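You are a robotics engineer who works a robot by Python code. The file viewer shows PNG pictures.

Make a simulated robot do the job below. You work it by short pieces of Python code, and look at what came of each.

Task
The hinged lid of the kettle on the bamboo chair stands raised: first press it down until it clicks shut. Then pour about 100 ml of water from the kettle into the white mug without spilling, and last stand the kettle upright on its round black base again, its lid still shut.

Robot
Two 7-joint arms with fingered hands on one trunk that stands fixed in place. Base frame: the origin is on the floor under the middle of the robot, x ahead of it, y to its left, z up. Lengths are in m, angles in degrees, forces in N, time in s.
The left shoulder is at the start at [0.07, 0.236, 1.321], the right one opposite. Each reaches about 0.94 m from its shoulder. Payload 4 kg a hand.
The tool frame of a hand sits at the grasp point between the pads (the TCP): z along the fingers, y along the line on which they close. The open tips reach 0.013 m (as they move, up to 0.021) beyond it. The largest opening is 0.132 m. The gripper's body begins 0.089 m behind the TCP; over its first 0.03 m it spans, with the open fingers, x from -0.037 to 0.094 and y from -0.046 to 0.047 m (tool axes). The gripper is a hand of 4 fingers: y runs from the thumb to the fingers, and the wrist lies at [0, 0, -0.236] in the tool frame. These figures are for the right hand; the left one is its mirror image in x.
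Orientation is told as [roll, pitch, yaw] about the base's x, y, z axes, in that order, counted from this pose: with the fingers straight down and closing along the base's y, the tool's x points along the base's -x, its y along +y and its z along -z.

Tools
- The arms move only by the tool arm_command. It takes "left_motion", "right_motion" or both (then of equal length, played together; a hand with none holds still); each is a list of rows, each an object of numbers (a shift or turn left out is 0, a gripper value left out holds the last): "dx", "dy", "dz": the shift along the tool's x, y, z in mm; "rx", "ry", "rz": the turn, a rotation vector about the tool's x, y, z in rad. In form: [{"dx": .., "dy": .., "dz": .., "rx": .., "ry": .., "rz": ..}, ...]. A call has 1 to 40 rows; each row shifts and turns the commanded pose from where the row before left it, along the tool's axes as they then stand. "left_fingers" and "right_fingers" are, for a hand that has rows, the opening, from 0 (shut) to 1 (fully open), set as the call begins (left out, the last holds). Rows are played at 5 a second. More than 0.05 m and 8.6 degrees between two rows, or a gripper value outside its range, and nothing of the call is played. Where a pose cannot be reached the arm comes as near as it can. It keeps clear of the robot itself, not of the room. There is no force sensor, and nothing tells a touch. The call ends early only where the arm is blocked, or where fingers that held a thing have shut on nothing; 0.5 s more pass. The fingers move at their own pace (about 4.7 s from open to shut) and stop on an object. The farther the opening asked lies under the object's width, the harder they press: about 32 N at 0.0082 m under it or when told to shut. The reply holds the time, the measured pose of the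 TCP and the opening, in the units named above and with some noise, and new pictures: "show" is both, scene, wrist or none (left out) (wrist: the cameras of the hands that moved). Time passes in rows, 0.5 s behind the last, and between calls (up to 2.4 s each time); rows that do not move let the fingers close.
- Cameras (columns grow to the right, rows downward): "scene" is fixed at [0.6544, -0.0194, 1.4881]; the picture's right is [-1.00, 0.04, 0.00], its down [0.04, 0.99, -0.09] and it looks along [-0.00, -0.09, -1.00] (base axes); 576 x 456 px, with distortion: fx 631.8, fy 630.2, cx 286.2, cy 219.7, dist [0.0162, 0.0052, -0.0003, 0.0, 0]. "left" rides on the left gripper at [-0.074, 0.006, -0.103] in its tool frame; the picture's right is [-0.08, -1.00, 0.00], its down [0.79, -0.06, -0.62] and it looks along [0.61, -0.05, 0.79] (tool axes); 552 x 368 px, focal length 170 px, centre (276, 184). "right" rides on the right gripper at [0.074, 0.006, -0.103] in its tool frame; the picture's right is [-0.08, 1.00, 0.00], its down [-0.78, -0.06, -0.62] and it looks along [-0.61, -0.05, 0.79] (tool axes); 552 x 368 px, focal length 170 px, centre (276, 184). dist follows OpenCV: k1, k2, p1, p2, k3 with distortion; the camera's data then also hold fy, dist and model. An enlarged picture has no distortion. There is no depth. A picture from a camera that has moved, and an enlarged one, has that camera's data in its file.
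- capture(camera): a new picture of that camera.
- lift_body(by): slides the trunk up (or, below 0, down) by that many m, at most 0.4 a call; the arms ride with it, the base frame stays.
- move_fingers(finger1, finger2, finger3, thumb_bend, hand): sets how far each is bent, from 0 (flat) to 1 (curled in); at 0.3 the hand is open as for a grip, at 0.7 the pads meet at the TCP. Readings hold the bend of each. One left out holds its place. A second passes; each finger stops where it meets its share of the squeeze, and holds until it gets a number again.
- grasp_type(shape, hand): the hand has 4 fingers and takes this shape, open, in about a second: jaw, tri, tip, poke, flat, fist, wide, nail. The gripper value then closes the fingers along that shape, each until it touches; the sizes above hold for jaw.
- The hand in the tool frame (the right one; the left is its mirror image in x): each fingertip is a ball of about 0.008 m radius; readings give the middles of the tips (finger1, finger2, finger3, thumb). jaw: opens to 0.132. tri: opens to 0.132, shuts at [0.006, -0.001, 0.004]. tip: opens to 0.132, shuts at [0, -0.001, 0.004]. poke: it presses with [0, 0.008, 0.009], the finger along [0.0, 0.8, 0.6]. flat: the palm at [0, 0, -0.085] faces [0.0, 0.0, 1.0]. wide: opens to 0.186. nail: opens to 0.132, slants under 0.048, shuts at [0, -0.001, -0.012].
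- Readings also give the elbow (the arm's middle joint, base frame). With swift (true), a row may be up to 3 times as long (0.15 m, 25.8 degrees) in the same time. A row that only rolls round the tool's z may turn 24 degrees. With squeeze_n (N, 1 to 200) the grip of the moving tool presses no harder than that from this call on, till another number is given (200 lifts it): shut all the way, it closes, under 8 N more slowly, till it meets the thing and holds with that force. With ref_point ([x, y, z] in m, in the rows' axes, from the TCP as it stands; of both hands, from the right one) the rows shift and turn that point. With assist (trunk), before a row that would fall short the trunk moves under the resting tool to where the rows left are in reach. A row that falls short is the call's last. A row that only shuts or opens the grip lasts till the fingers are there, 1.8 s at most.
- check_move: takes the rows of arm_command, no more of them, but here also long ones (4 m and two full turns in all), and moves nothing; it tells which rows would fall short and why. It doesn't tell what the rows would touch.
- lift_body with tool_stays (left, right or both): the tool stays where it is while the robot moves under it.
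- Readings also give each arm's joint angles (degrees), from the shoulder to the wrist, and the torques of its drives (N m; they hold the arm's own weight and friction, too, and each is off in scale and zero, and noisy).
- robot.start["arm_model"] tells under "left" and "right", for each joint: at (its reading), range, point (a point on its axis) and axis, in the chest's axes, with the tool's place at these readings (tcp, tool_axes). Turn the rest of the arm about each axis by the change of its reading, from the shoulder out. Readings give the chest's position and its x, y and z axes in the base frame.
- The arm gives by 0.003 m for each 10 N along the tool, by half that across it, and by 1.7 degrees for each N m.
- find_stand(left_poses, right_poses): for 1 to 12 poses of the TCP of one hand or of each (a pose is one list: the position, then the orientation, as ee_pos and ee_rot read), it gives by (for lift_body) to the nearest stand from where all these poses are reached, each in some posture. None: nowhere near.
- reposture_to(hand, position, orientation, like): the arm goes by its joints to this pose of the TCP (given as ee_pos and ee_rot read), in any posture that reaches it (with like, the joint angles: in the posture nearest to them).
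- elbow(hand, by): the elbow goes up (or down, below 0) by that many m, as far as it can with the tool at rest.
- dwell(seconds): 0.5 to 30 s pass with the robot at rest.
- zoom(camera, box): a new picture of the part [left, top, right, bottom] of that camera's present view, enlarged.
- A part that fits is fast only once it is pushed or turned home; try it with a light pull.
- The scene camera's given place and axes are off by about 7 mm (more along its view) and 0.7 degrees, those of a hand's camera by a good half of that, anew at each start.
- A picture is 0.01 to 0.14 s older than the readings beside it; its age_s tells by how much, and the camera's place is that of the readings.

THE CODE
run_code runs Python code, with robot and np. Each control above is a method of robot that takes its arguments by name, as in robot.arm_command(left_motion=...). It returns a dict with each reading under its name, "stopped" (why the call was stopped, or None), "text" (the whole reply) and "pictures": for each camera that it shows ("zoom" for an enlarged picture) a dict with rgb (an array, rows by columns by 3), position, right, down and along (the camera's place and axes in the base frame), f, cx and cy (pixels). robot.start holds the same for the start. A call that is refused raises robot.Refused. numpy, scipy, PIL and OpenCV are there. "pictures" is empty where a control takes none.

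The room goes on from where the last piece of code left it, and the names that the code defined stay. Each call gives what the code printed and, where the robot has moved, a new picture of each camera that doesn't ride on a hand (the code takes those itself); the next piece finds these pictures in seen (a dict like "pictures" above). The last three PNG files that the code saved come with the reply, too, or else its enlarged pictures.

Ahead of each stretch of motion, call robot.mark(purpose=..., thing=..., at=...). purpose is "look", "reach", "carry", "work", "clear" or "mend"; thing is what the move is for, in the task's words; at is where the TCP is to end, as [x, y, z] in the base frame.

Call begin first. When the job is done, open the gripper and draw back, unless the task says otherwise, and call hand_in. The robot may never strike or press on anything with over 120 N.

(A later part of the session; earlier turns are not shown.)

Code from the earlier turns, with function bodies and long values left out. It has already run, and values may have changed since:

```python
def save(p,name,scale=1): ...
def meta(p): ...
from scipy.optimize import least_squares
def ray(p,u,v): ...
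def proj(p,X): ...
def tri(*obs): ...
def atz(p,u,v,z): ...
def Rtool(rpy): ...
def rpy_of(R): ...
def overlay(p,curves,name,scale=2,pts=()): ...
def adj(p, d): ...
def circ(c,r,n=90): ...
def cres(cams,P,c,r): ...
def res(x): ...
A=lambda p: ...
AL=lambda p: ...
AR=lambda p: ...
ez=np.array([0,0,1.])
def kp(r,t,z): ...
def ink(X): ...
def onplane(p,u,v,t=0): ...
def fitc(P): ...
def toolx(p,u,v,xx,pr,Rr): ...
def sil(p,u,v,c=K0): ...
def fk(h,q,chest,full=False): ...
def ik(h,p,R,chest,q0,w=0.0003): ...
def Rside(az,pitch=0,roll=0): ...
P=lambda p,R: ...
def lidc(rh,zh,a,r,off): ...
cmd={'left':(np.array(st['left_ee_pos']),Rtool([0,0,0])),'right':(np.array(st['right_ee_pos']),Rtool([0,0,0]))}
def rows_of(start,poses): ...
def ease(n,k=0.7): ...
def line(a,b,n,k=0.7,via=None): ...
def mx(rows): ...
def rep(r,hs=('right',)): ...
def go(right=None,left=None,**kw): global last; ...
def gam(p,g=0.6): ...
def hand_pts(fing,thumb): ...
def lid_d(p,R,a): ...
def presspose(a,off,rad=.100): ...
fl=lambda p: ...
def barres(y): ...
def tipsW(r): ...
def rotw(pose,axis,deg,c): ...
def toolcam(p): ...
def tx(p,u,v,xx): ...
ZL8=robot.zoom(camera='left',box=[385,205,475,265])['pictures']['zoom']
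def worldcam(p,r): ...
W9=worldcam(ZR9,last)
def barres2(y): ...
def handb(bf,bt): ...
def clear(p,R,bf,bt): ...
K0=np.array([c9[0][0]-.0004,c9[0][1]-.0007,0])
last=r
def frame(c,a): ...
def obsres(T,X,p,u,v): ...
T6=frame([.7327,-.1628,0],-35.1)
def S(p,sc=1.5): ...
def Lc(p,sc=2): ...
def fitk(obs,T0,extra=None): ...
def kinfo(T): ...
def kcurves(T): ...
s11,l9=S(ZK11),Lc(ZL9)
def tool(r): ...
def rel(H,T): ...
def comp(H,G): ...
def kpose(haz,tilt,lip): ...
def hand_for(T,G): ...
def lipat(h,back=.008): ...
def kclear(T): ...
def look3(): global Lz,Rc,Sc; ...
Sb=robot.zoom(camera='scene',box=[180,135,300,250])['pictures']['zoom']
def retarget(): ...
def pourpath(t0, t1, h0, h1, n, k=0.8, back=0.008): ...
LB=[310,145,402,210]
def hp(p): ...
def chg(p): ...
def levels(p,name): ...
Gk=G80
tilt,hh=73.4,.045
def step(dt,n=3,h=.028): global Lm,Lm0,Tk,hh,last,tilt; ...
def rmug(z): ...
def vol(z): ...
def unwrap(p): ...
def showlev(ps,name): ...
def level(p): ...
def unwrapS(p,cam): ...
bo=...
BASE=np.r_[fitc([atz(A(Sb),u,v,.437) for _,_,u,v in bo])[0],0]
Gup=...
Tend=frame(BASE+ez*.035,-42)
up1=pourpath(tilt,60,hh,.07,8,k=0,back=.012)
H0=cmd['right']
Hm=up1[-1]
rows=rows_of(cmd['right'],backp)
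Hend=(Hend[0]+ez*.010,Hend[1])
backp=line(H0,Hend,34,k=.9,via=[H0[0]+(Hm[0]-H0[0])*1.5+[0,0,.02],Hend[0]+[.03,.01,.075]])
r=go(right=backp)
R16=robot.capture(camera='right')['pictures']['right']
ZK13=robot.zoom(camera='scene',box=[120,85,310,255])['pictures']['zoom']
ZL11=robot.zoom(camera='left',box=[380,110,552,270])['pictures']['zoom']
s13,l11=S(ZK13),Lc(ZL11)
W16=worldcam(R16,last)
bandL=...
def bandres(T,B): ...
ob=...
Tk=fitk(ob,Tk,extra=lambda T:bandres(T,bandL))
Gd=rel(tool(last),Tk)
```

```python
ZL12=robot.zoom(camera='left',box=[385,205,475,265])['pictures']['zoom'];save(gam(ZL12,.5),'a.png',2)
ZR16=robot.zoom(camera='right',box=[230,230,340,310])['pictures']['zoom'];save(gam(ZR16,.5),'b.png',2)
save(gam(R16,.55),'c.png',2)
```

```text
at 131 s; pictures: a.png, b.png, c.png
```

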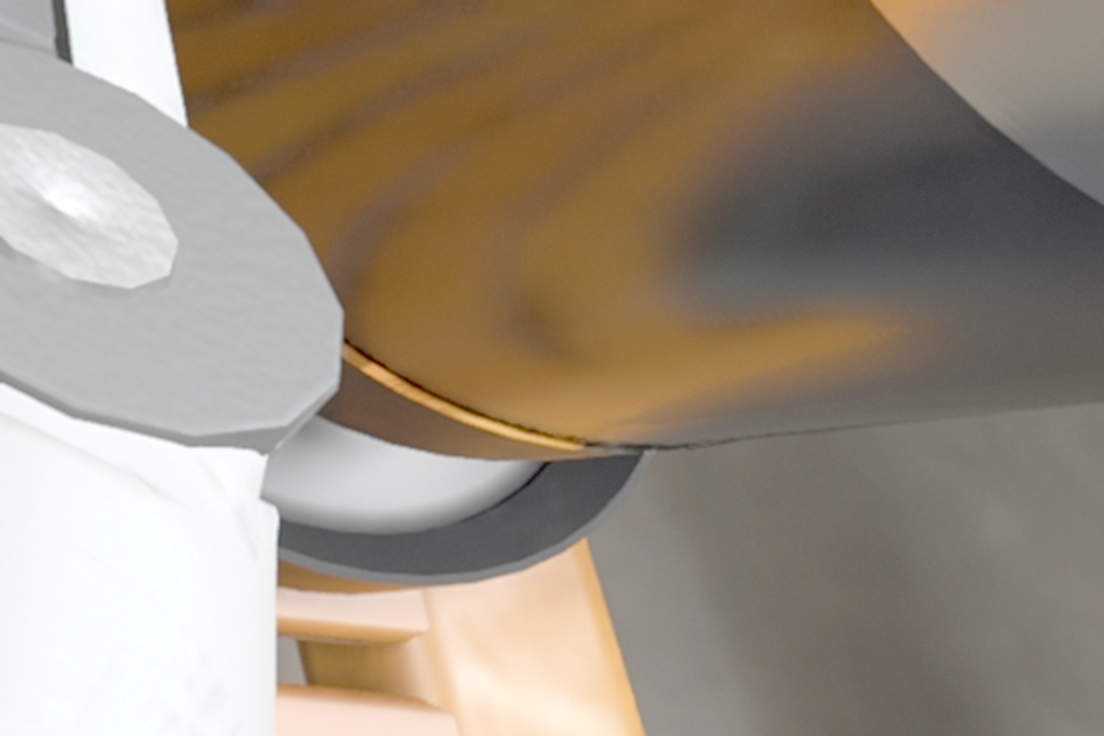

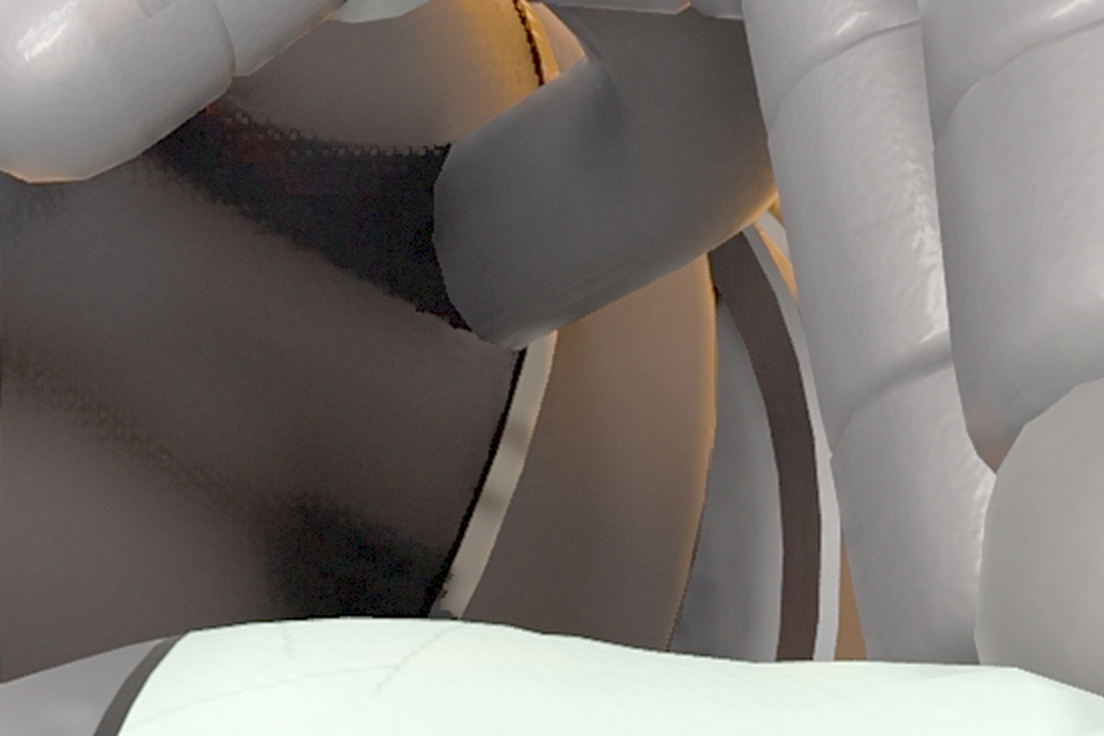

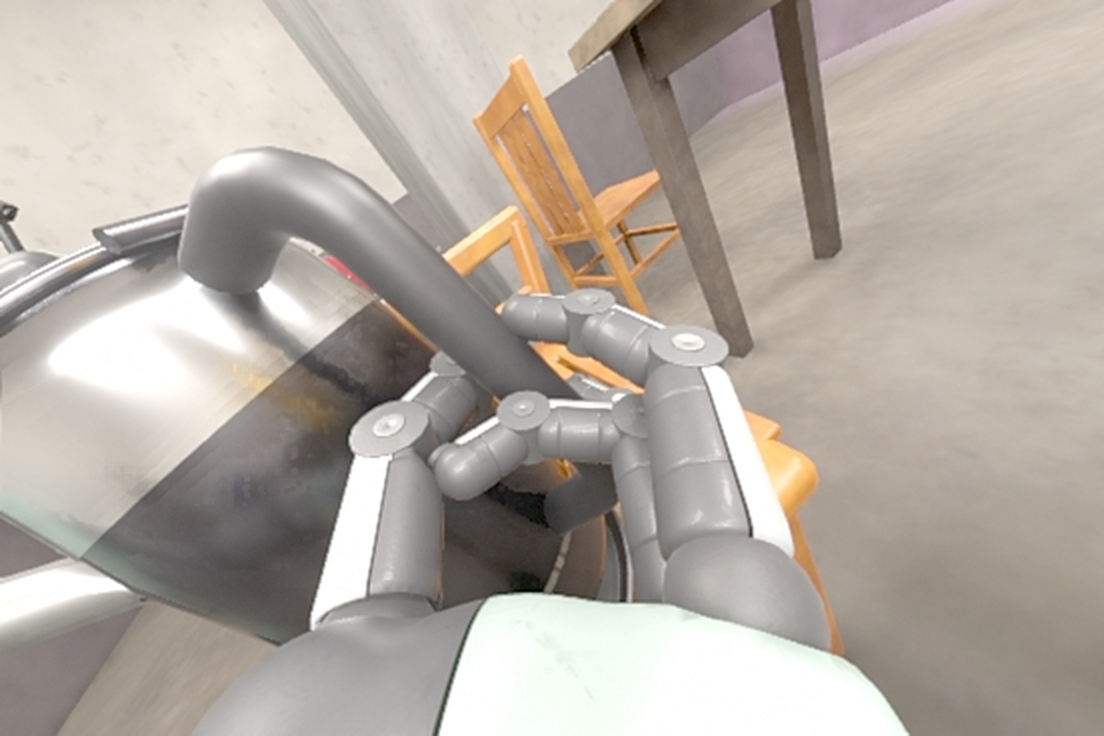

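```python
def ringres(T,B,z,r_):
    out=[];C=T[0]+circ([0,0,z],r_,721)@T[1].T
    for p,u,v in B:
        vis=((np.array(p['position'])-C)*(C-C.mean(0))).sum(1)>-0.003
        uv=proj(p,C);dd=((uv-[u,v])**2).sum(1)+1e9*~vis;i=min(dd.argmin(),719);t=uv[i+1]-uv[i];t/=np.linalg.norm(t);e=np.array([u,v])-uv[i]
        out.append((t[0]*e[1]-t[1]*e[0])/p['f']*((C[i]-p['position'])@p['along']))
    return out
B6=[(AL(ZL8),u/2,v/2) for u,v in [(310,431),(380,478),(460,507),(550,520)]]+[(W9,u/2,v/2) for u,v in [(590,352),(615,400),(633,460),(632,645)]]
sr=least_squares(lambda y:ringres(T6,B6,*y),[.46,.074]);print(sr.x,sr.fun)
Bn=[(AL(ZL12),u/2,v/2) for u,v in [(350,345),(420,389),(500,421),(580,440)]]+[(worldcam(ZR16,last),u/2,v/2) for u,v in [(520,8),(540,80),(518,365),(490,470),(445,585)]]
Tk=fitk(ob[:4]+ob[5:],Tk,extra=lambda T:bandres(T,bandL)+ringres(T,Bn,*sr.x));kinfo(Tk)
Gd=rel(tool(last),Tk);Hd=hand_for(frame(BASE,-44.5),Gd);print(Hd[0],rpy_of(Hd[1]))
print('bar in tool',Gd[0]+Gd[1]@np.array([.117,0,.56]),Gd[1]@np.array([-.034,0,1]),'er in tool',Gd[1][:,0])
```

```text
[0.4739 0.0745] [-0.0003  0.0006 -0.     -0.0008  0.0004  0.0003  0.0003 -0.0003]
fit max res 0.0021
tilt 7.2 side lean -0.4 handle az -44.6 bottom c [ 0.7483 -0.1651  0.4649] front edge [ 0.6953 -0.1129  0.4556] lip [ 0.667  -0.0829  0.6711]
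[ 0.8307 -0.2311  0.5512] [-98.7337  55.7686 136.8283]
bar in tool [ 0.0061 -0.0086 -0.0121] [ 0.8077 -0.5837  0.0905] er in tool [ 0.5624  0.8134 -0.1484]
at 131 s; pictures: none, as the robot has not moved
```

```python
Tf=frame(BASE,-44.5);bf=Tf[0]+Tf[1]@np.array([.117,0,.56])
path=line(cmd['right'],(Hd[0]+ez*.015,Hd[1]),9,k=.7)
path+=[(Hd[0]+ez*h,Hd[1]) for h in (.012,.009,.006,.0035,.0015,0)]
for a,h in [(-1,-.001),(-2,-.002),(-3,-.002)]:
    p,R=rotw(Hd,Tf[1][:,1],a,bf);path.append((p+ez*h,R))
robot.mark(purpose='carry',thing='kettle onto its base',at=fl(path[-1][0]))
r=go(right=path)
R17=robot.capture(camera='right')['pictures']['right'];overlay(gam(worldcam(R17,last),.6),kcurves(Tf),'a.png',2)
ZK14=robot.zoom(camera='scene',box=[120,85,310,255])['pictures']['zoom'];overlay(gam(A(ZK14),.8),kcurves(Tf)[:1],'b.png',1.5)
ZL13=robot.zoom(camera='left',box=[380,110,552,270])['pictures']['zoom'];overlay(gam(AL(ZL13)),kcurves(Tf)[:2]+[circ(BASE+ez*sr.x[0],sr.x[1])],'c.png',2)
```

```text
t 134.6 stopped None chest [0.0031, -0.0008, 0.7001]
{'ee_pos': [0.8316, -0.2299, 0.5539], 'ee_rot': [-98.2, 57.6, 137.1], 'finger_gap': 0.0118, 'shape': 'fingers', 'bend': [0.78, 1.0, 0.69, 0.37], 'fingertips': [[0.0223, -0.0055, -0.0066], [0.0001, -0.0224, -0.0496], [-0.0227, 0.0093, 0.0043], [-0.0001, -0.0149, 0.0035]], 'joint angles': [63.8, 31.6, -37.0, 37.0, -48.2, 41.8, 153.2], 'joint torques': [27.04, 3.88, 7.93, 7.57, 1.5, 1.79, 0.43], 'elbow': [0.3563, -0.3991, 0.5845]}
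right err mm [0.5698 1.513  4.5857] deg [ 0.6419  0.998  -0.1808]
at 135 s; pictures: scene, a.png, b.png, c.png
```

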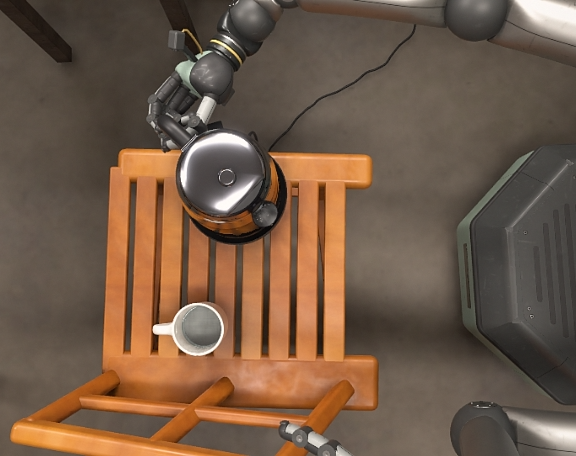

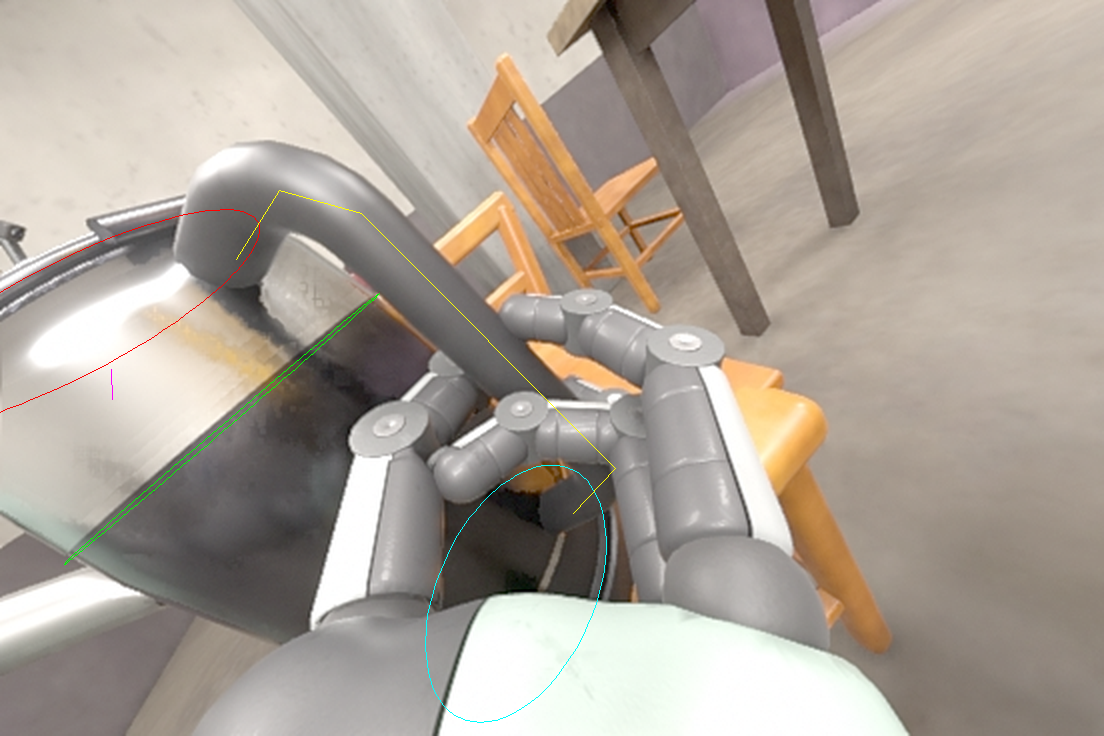

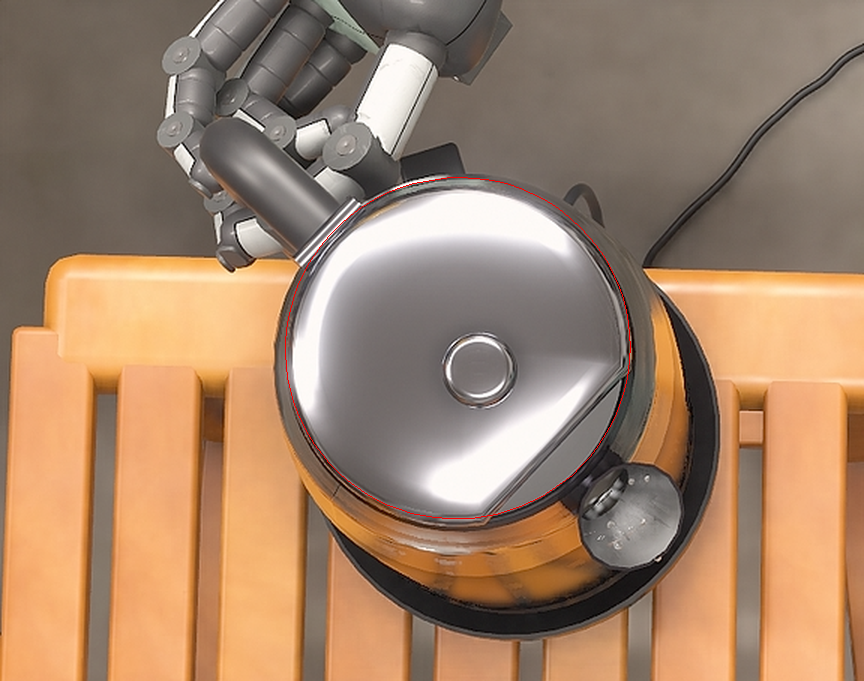

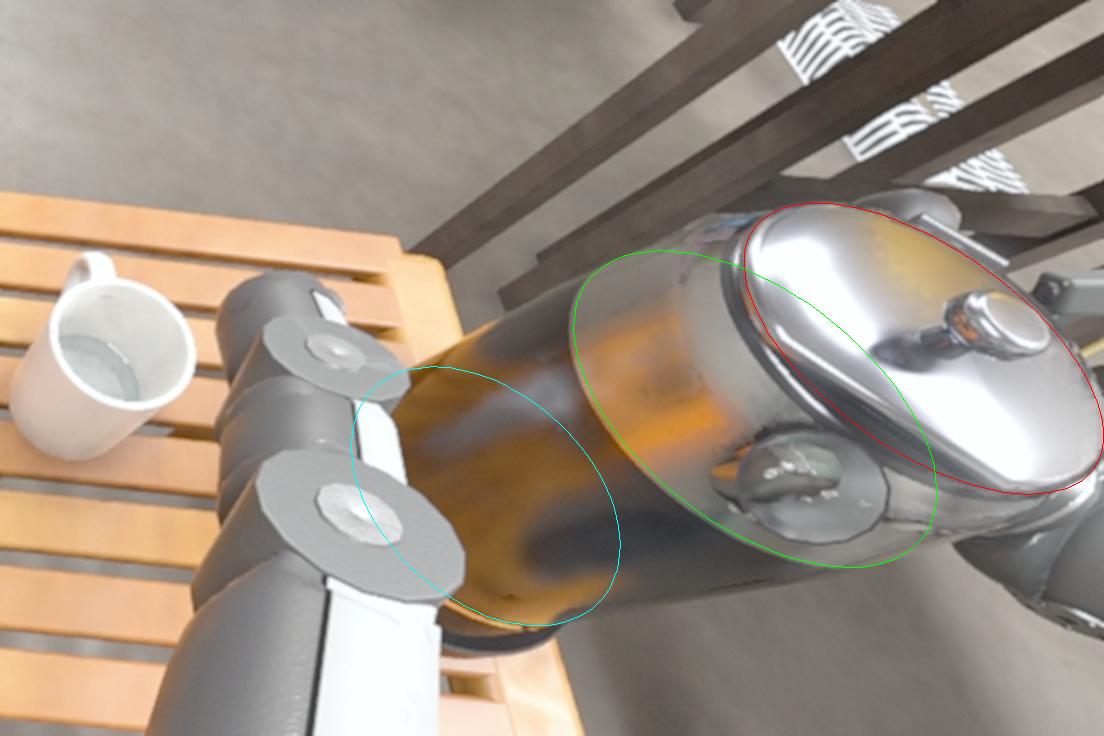

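```python
Hn=tool(last)
robot.mark(purpose='clear',thing='kettle',at=fl(Hn[0]-Hn[1][:,2]*.11+ez*.03))
r=robot.move_fingers(finger1=0.52,finger3=0.46,thumb_bend=0.59,hand='right');rep(r);last=r
R18=robot.capture(camera='right')['pictures']['right'];overlay(gam(worldcam(R18,last),.6),kcurves(Tf)[3:4],'a.png',2,tipsW(last))
ZK15=robot.zoom(camera='scene',box=[120,85,310,255])['pictures']['zoom'];overlay(gam(A(ZK15),.8),kcurves(Tf)[:1],'b.png',1.5)
```

```text
t 136.5 stopped None chest [0.0027, -0.0007, 0.7]
{'ee_pos': [0.8314, -0.2305, 0.5498], 'ee_rot': [-98.4, 58.8, 137.0], 'finger_gap': 0.0573, 'shape': 'fingers', 'bend': [0.52, 1.0, 0.46, 0.56], 'fingertips': [[0.0228, 0.0384, 0.0052], [0.0001, -0.0217, -0.0445], [-0.0231, 0.0469, 0.0048], [-0.0007, -0.0297, 0.0019]], 'joint angles': [64.0, 31.6, -38.0, 36.4, -47.8, 42.7, 152.1], 'joint torques': [23.69, 3.17, 5.38, 6.48, 1.03, 0.77, 0.02], 'elbow': [0.3575, -0.4013, 0.5869]}
at 137 s; pictures: scene, a.png, b.png
```

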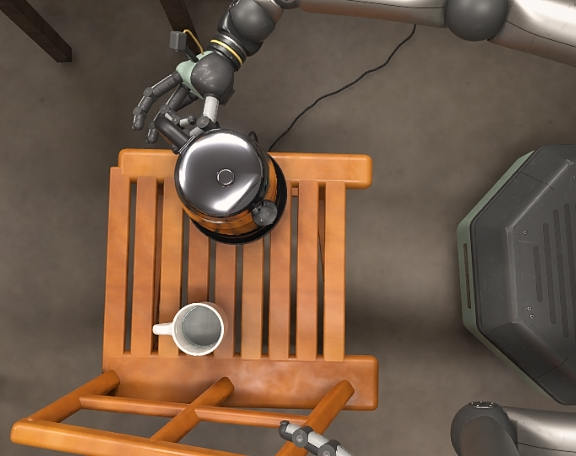

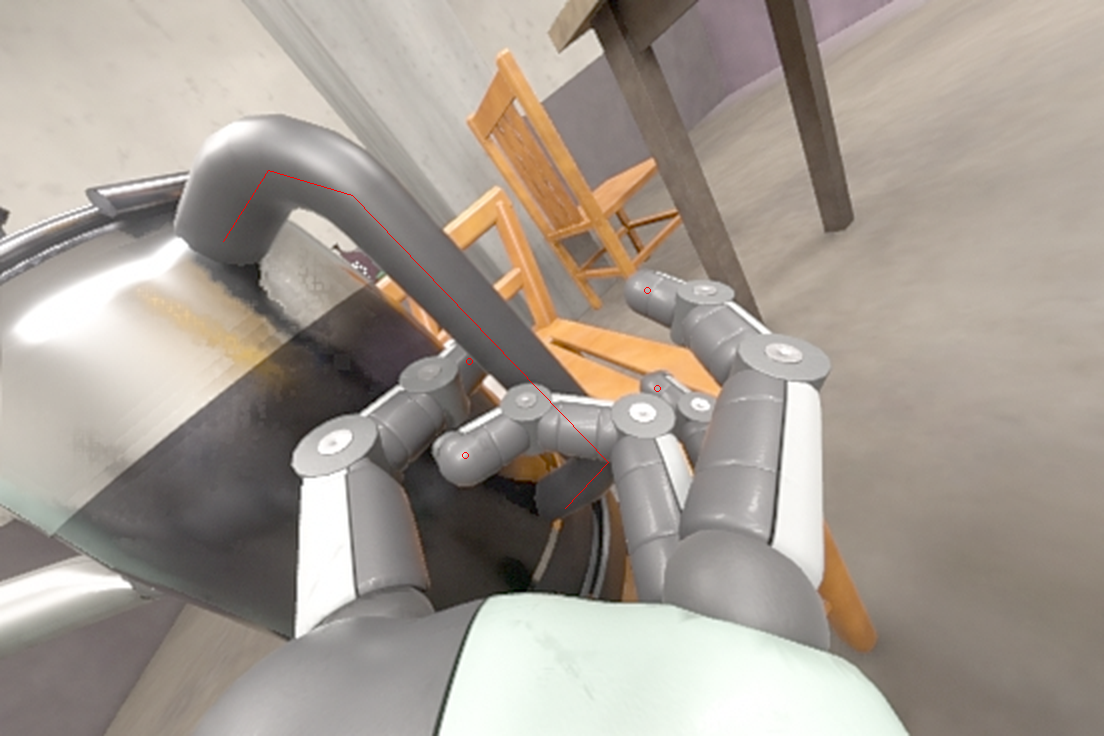

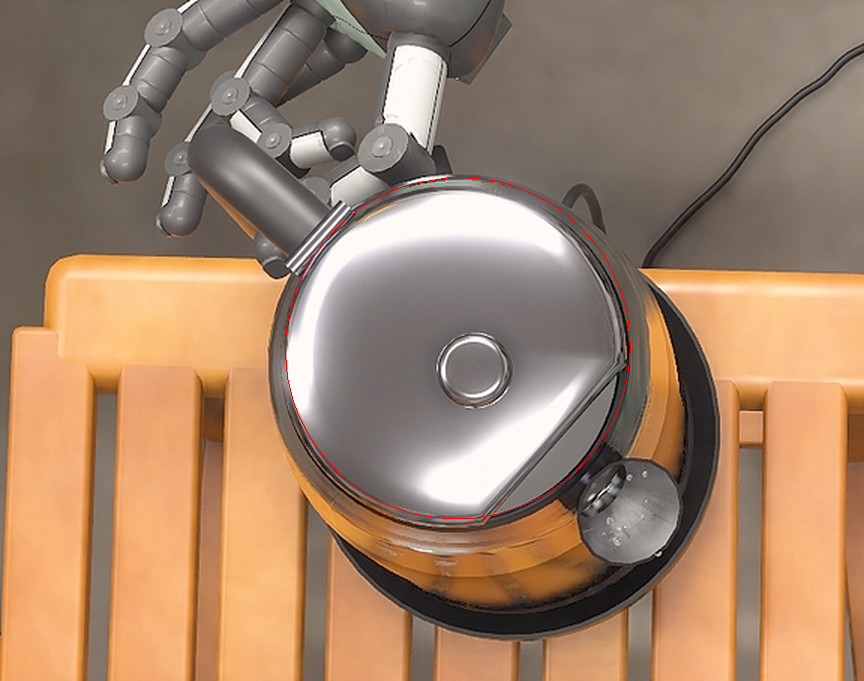

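```python
K0=BASE+[.0025,0,0];ang=np.radians(-42.7);er=np.array([np.cos(ang),np.sin(ang),0]); et=np.array([-np.sin(ang),np.cos(ang),0]);bar=kp(.117,0,.56)
Hn=tool(last);cmd['right']=Hn
H1=(Hn[0]-et*.055+er*.002+ez*.004,Hn[1])
p1=line(Hn,H1,6,k=.3,via=[Hn[0]-et*.025-er*.004])
H2=(H1[0]+[-.035,-.05,.05],Rside(38,0,20));p2=line(H1,H2,9,k=.6)
c1=[clear(p,R,.5,.57) for p,R in p1];c2=[clear(p,R,.3,.3) for p,R in p2[2::2]]
print([(float(c[0]),float(c[2])) for c in c1+c2],'wrist',H2[0]-H2[1][:,2]*.236)
ok=robot.check_move(right_motion=rows_of(Hn,p1+p2))['text'];print(ok)
if min(min(c[0],c[2]) for c in c1+c2)>0.002 and ok.startswith('every'):
    robot.mark(purpose='clear',thing='kettle',at=fl(H2[0]))
    r=go(right=p1)
    if not r['stopped']: r=go(right=p2,right_fingers=0.7)
    ZK16=robot.zoom(camera='scene',box=[95,85,385,385])['pictures']['zoom'];save(gam(ZK16,.9),'a.png',2)
    R19=robot.capture(camera='right')['pictures']['right'];save(gam(R19,.6),'b.png',2)
    ZL14=robot.zoom(camera='left',box=[290,110,552,290])['pictures']['zoom'];save(gam(ZL14,.8),'c.png',2)
    Lm=robot.zoom(camera='left',box=LB)['pictures']['zoom'];print(level(Lm))
```

```text
[(0.0099, 0.0041), (0.0103, 0.0012), (0.0118, 0.0016), (0.0152, 0.0075), (0.0198, 0.0155), (0.0245, 0.0229), (0.005, 0.0597), (0.0142, 0.0768), (0.0234, 0.0841), (0.0291, 0.0885)] wrist [ 0.5746 -0.4676  0.6038]
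every row is in reach
right fingertips at the last pose, as now bent (base frame): [[0.791, -0.354, 0.612], [0.713, -0.333, 0.611], [0.787, -0.348, 0.566], [0.745, -0.299, 0.614]]
at 137 s; pictures: scene
```

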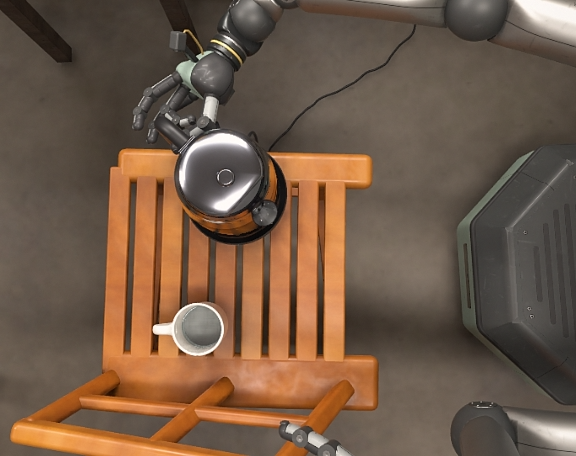

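```python
H1=(Hn[0]-et*.062+er*.003+ez*.004,Hn[1])
p1=line(Hn,H1,7,k=.3,via=[Hn[0]-et*.024-er*.014])
H2=(H1[0]+[-.025,-.06,.05],Rside(32,0,20));p2=line(H1,H2,10,k=.6)
c1=[clear(p,R,.5,.57) for p,R in p1];c2=[clear(p,R,.3,.3) for p,R in p2[2::2]]
print([(float(c[0]),float(c[2])) for c in c1+c2],'wrist',H2[0]-H2[1][:,2]*.236)
ok=robot.check_move(right_motion=rows_of(Hn,p1+p2))['text'];print(ok)
if min(min(c[0],c[2]) for c in c1+c2)>0.003 and ok.startswith('every'):
    robot.mark(purpose='clear',thing='kettle',at=fl(H2[0]))
    r=go(right=p1)
    if not r['stopped']: r=go(right=p2,right_fingers=0.65)
    ZK16=robot.zoom(camera='scene',box=[95,85,385,385])['pictures']['zoom'];save(gam(ZK16,.9),'a.png',2)
    R19=robot.capture(camera='right')['pictures']['right'];save(gam(R19,.6),'b.png',2)
    ZL14=robot.zoom(camera='left',box=[290,110,552,290])['pictures']['zoom'];save(gam(ZL14,.8),'c.png',2)
    Lm=robot.zoom(camera='left',box=LB)['pictures']['zoom'];print(level(Lm))
```

```text
[(0.0077, 0.0025), (0.0064, -0.0015), (0.0064, -0.0039), (0.0091, 0.0009), (0.0146, 0.0101), (0.0216, 0.0202), (0.0287, 0.0294), (0.0108, 0.0661), (0.02, 0.0727), (0.0297, 0.0767), (0.0373, 0.08)] wrist [ 0.5664 -0.4632  0.6038]
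every row is in reach
right fingertips at the last pose, as now bent (base frame): [[0.794, -0.372, 0.612], [0.718, -0.344, 0.611], [0.79, -0.366, 0.566], [0.753, -0.313, 0.614]]
at 137 s; pictures: scene
```

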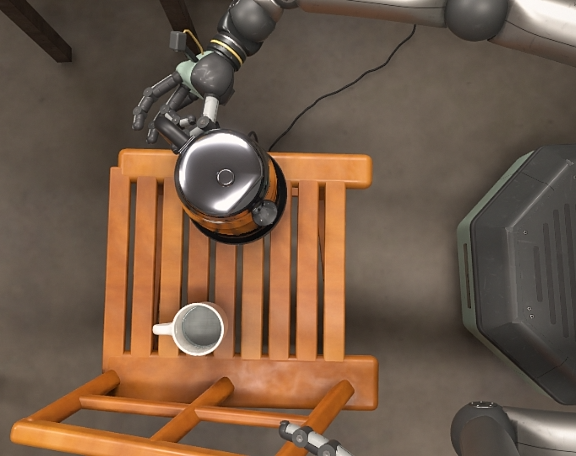

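```python
p1=line(Hn,H1,7,k=.3,via=[Hn[0]-et*.028-er*.001])
c1=[clear(p,R,.465,.575) for p,R in p1]
print([(float(c[0]),float(c[2]),c[3]) for c in c1])
ok=robot.check_move(right_motion=rows_of(Hn,p1+p2))['text'];print(ok)
if min(min(c[0],c[2]) for c in c1+c2)>0.003 and ok.startswith('every'):
    robot.mark(purpose='clear',thing='kettle',at=fl(H2[0]))
    r=go(right=p1)
    if not r['stopped']: r=go(right=p2,right_fingers=0.65)
    ZK16=robot.zoom(camera='scene',box=[95,85,385,385])['pictures']['zoom'];save(gam(ZK16,.9),'a.png',2)
    R19=robot.capture(camera='right')['pictures']['right'];save(gam(R19,.6),'b.png',2)
    ZL14=robot.zoom(camera='left',box=[290,110,552,290])['pictures']['zoom'];save(gam(ZL14,.8),'c.png',2)
    Lm=robot.zoom(camera='left',box=LB)['pictures']['zoom'];print(level(Lm))
```

```text
[(0.0109, 0.0066, 'th.3.0'), (0.0121, 0.0073, 'th.3.0'), (0.0136, 0.0073, 'f3.3.0'), (0.0164, 0.0109, 'f3.3.0'), (0.0204, 0.0174, 'f3.3.0'), (0.0249, 0.0247, 'f3.3.0'), (0.0293, 0.0314, 'f3.3.0')]
every row is in reach
right fingertips at the last pose, as now bent (base frame): [[0.794, -0.372, 0.612], [0.718, -0.344, 0.611], [0.79, -0.366, 0.566], [0.753, -0.313, 0.614]]
t 139.0 stopped None chest [0.0026, -0.0009, 0.7]
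{'ee_pos': [0.7923, -0.278, 0.5544], 'ee_rot': [-98.4, 58.8, 137.0], 'finger_gap': 0.0573, 'shape': 'fingers', 'bend': [0.52, 1.0, 0.46, 0.56], 'fingertips': [[0.0228, 0.0384, 0.0052], [0.0001, -0.0217, -0.0445], [-0.0231, 0.0469, 0.0048], [-0.0007, -0.0297, 0.0019]], 'joint angles': [56.2, 38.8, -29.2, 47.6, -52.2, 40.3, 152.6], 'joint torques': [20.95, 6.18, 6.65, 6.5, 1.1, 0.69, 0.01], 'elbow': [0.3181, -0.4395, 0.5677]}
right err mm [0.7412 0.0992 0.6   ] deg [-0. -0.  0.]
t 141.4 stopped None chest [0.0015, -0.0007, 0.7008]
{'ee_pos': [0.7652, -0.3377, 0.6038], 'ee_rot': [-90.8, 69.7, 121.4], 'finger_gap': 0.1211, 'shape': 'wide', 'bend': [0.33, 0.33, 0.33, 0.33], 'fingertips': [[0.0234, 0.0689, 0.0046], [-0.0001, 0.0687, 0.0045], [-0.0232, 0.0676, 0.0056], [0.0002, -0.0705, 0.0038]], 'joint angles': [33.1, 45.8, -6.8, 85.4, -37.9, 7.2, 161.5], 'joint torques': [17.16, 10.81, 7.16, 5.9, 1.56, 0.65, 0.0], 'elbow': [0.2295, -0.4811, 0.5113]}
right err mm [-1.3588  0.3992  0.    ] deg [ 0.4    -0.0768  0.151 ]
(101.88388018245448, -1.0054186073312597)
at 141 s; pictures: scene, a.png, b.png, c.png
```

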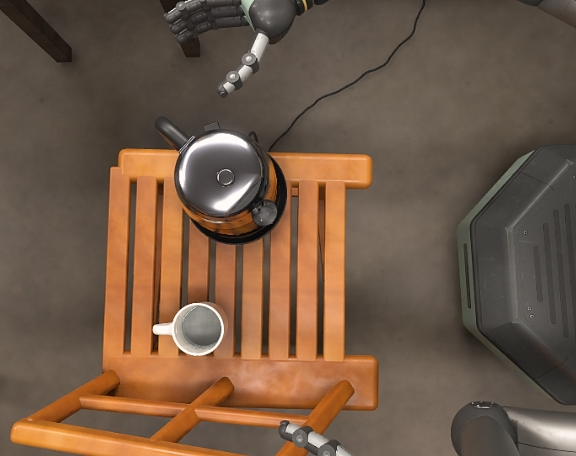

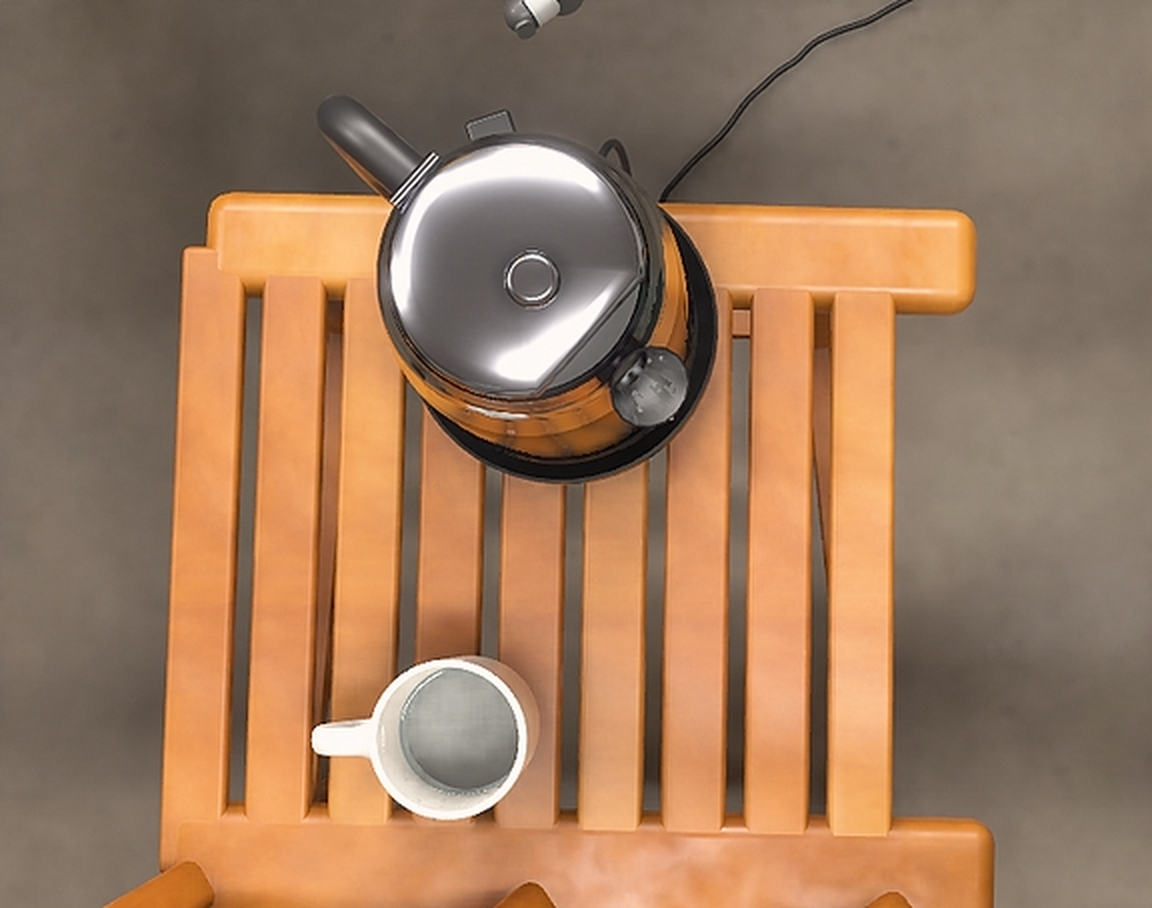

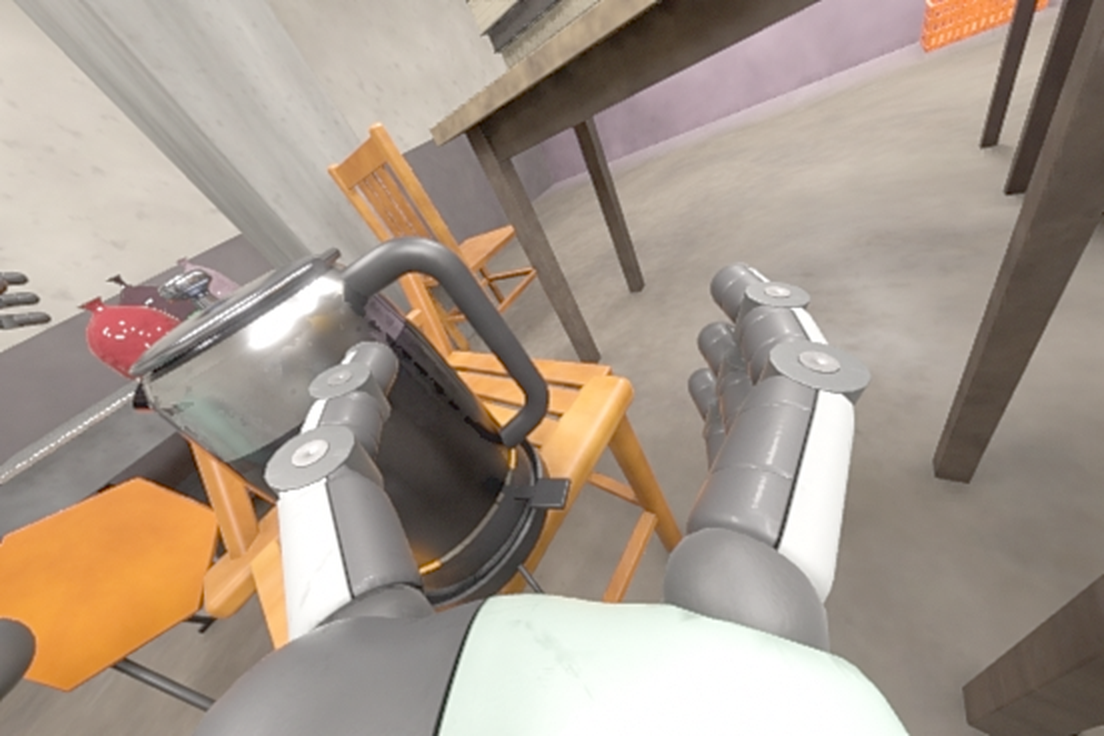

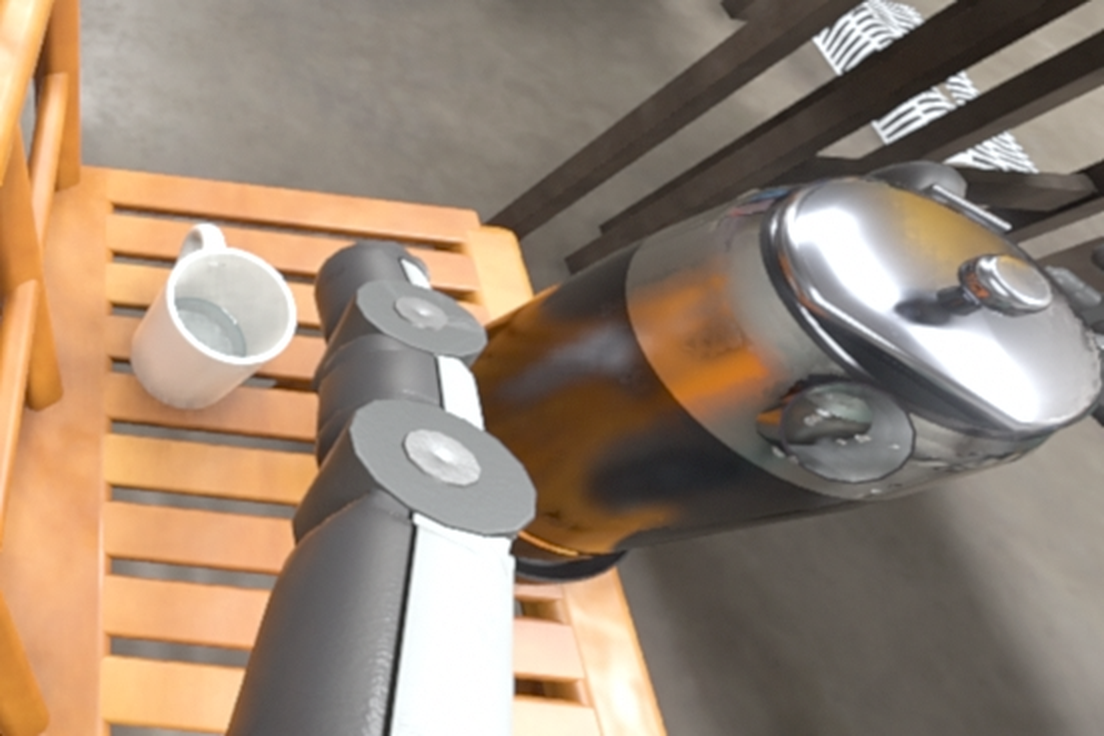

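Request:
hand_in()

```text
Handed in.
```

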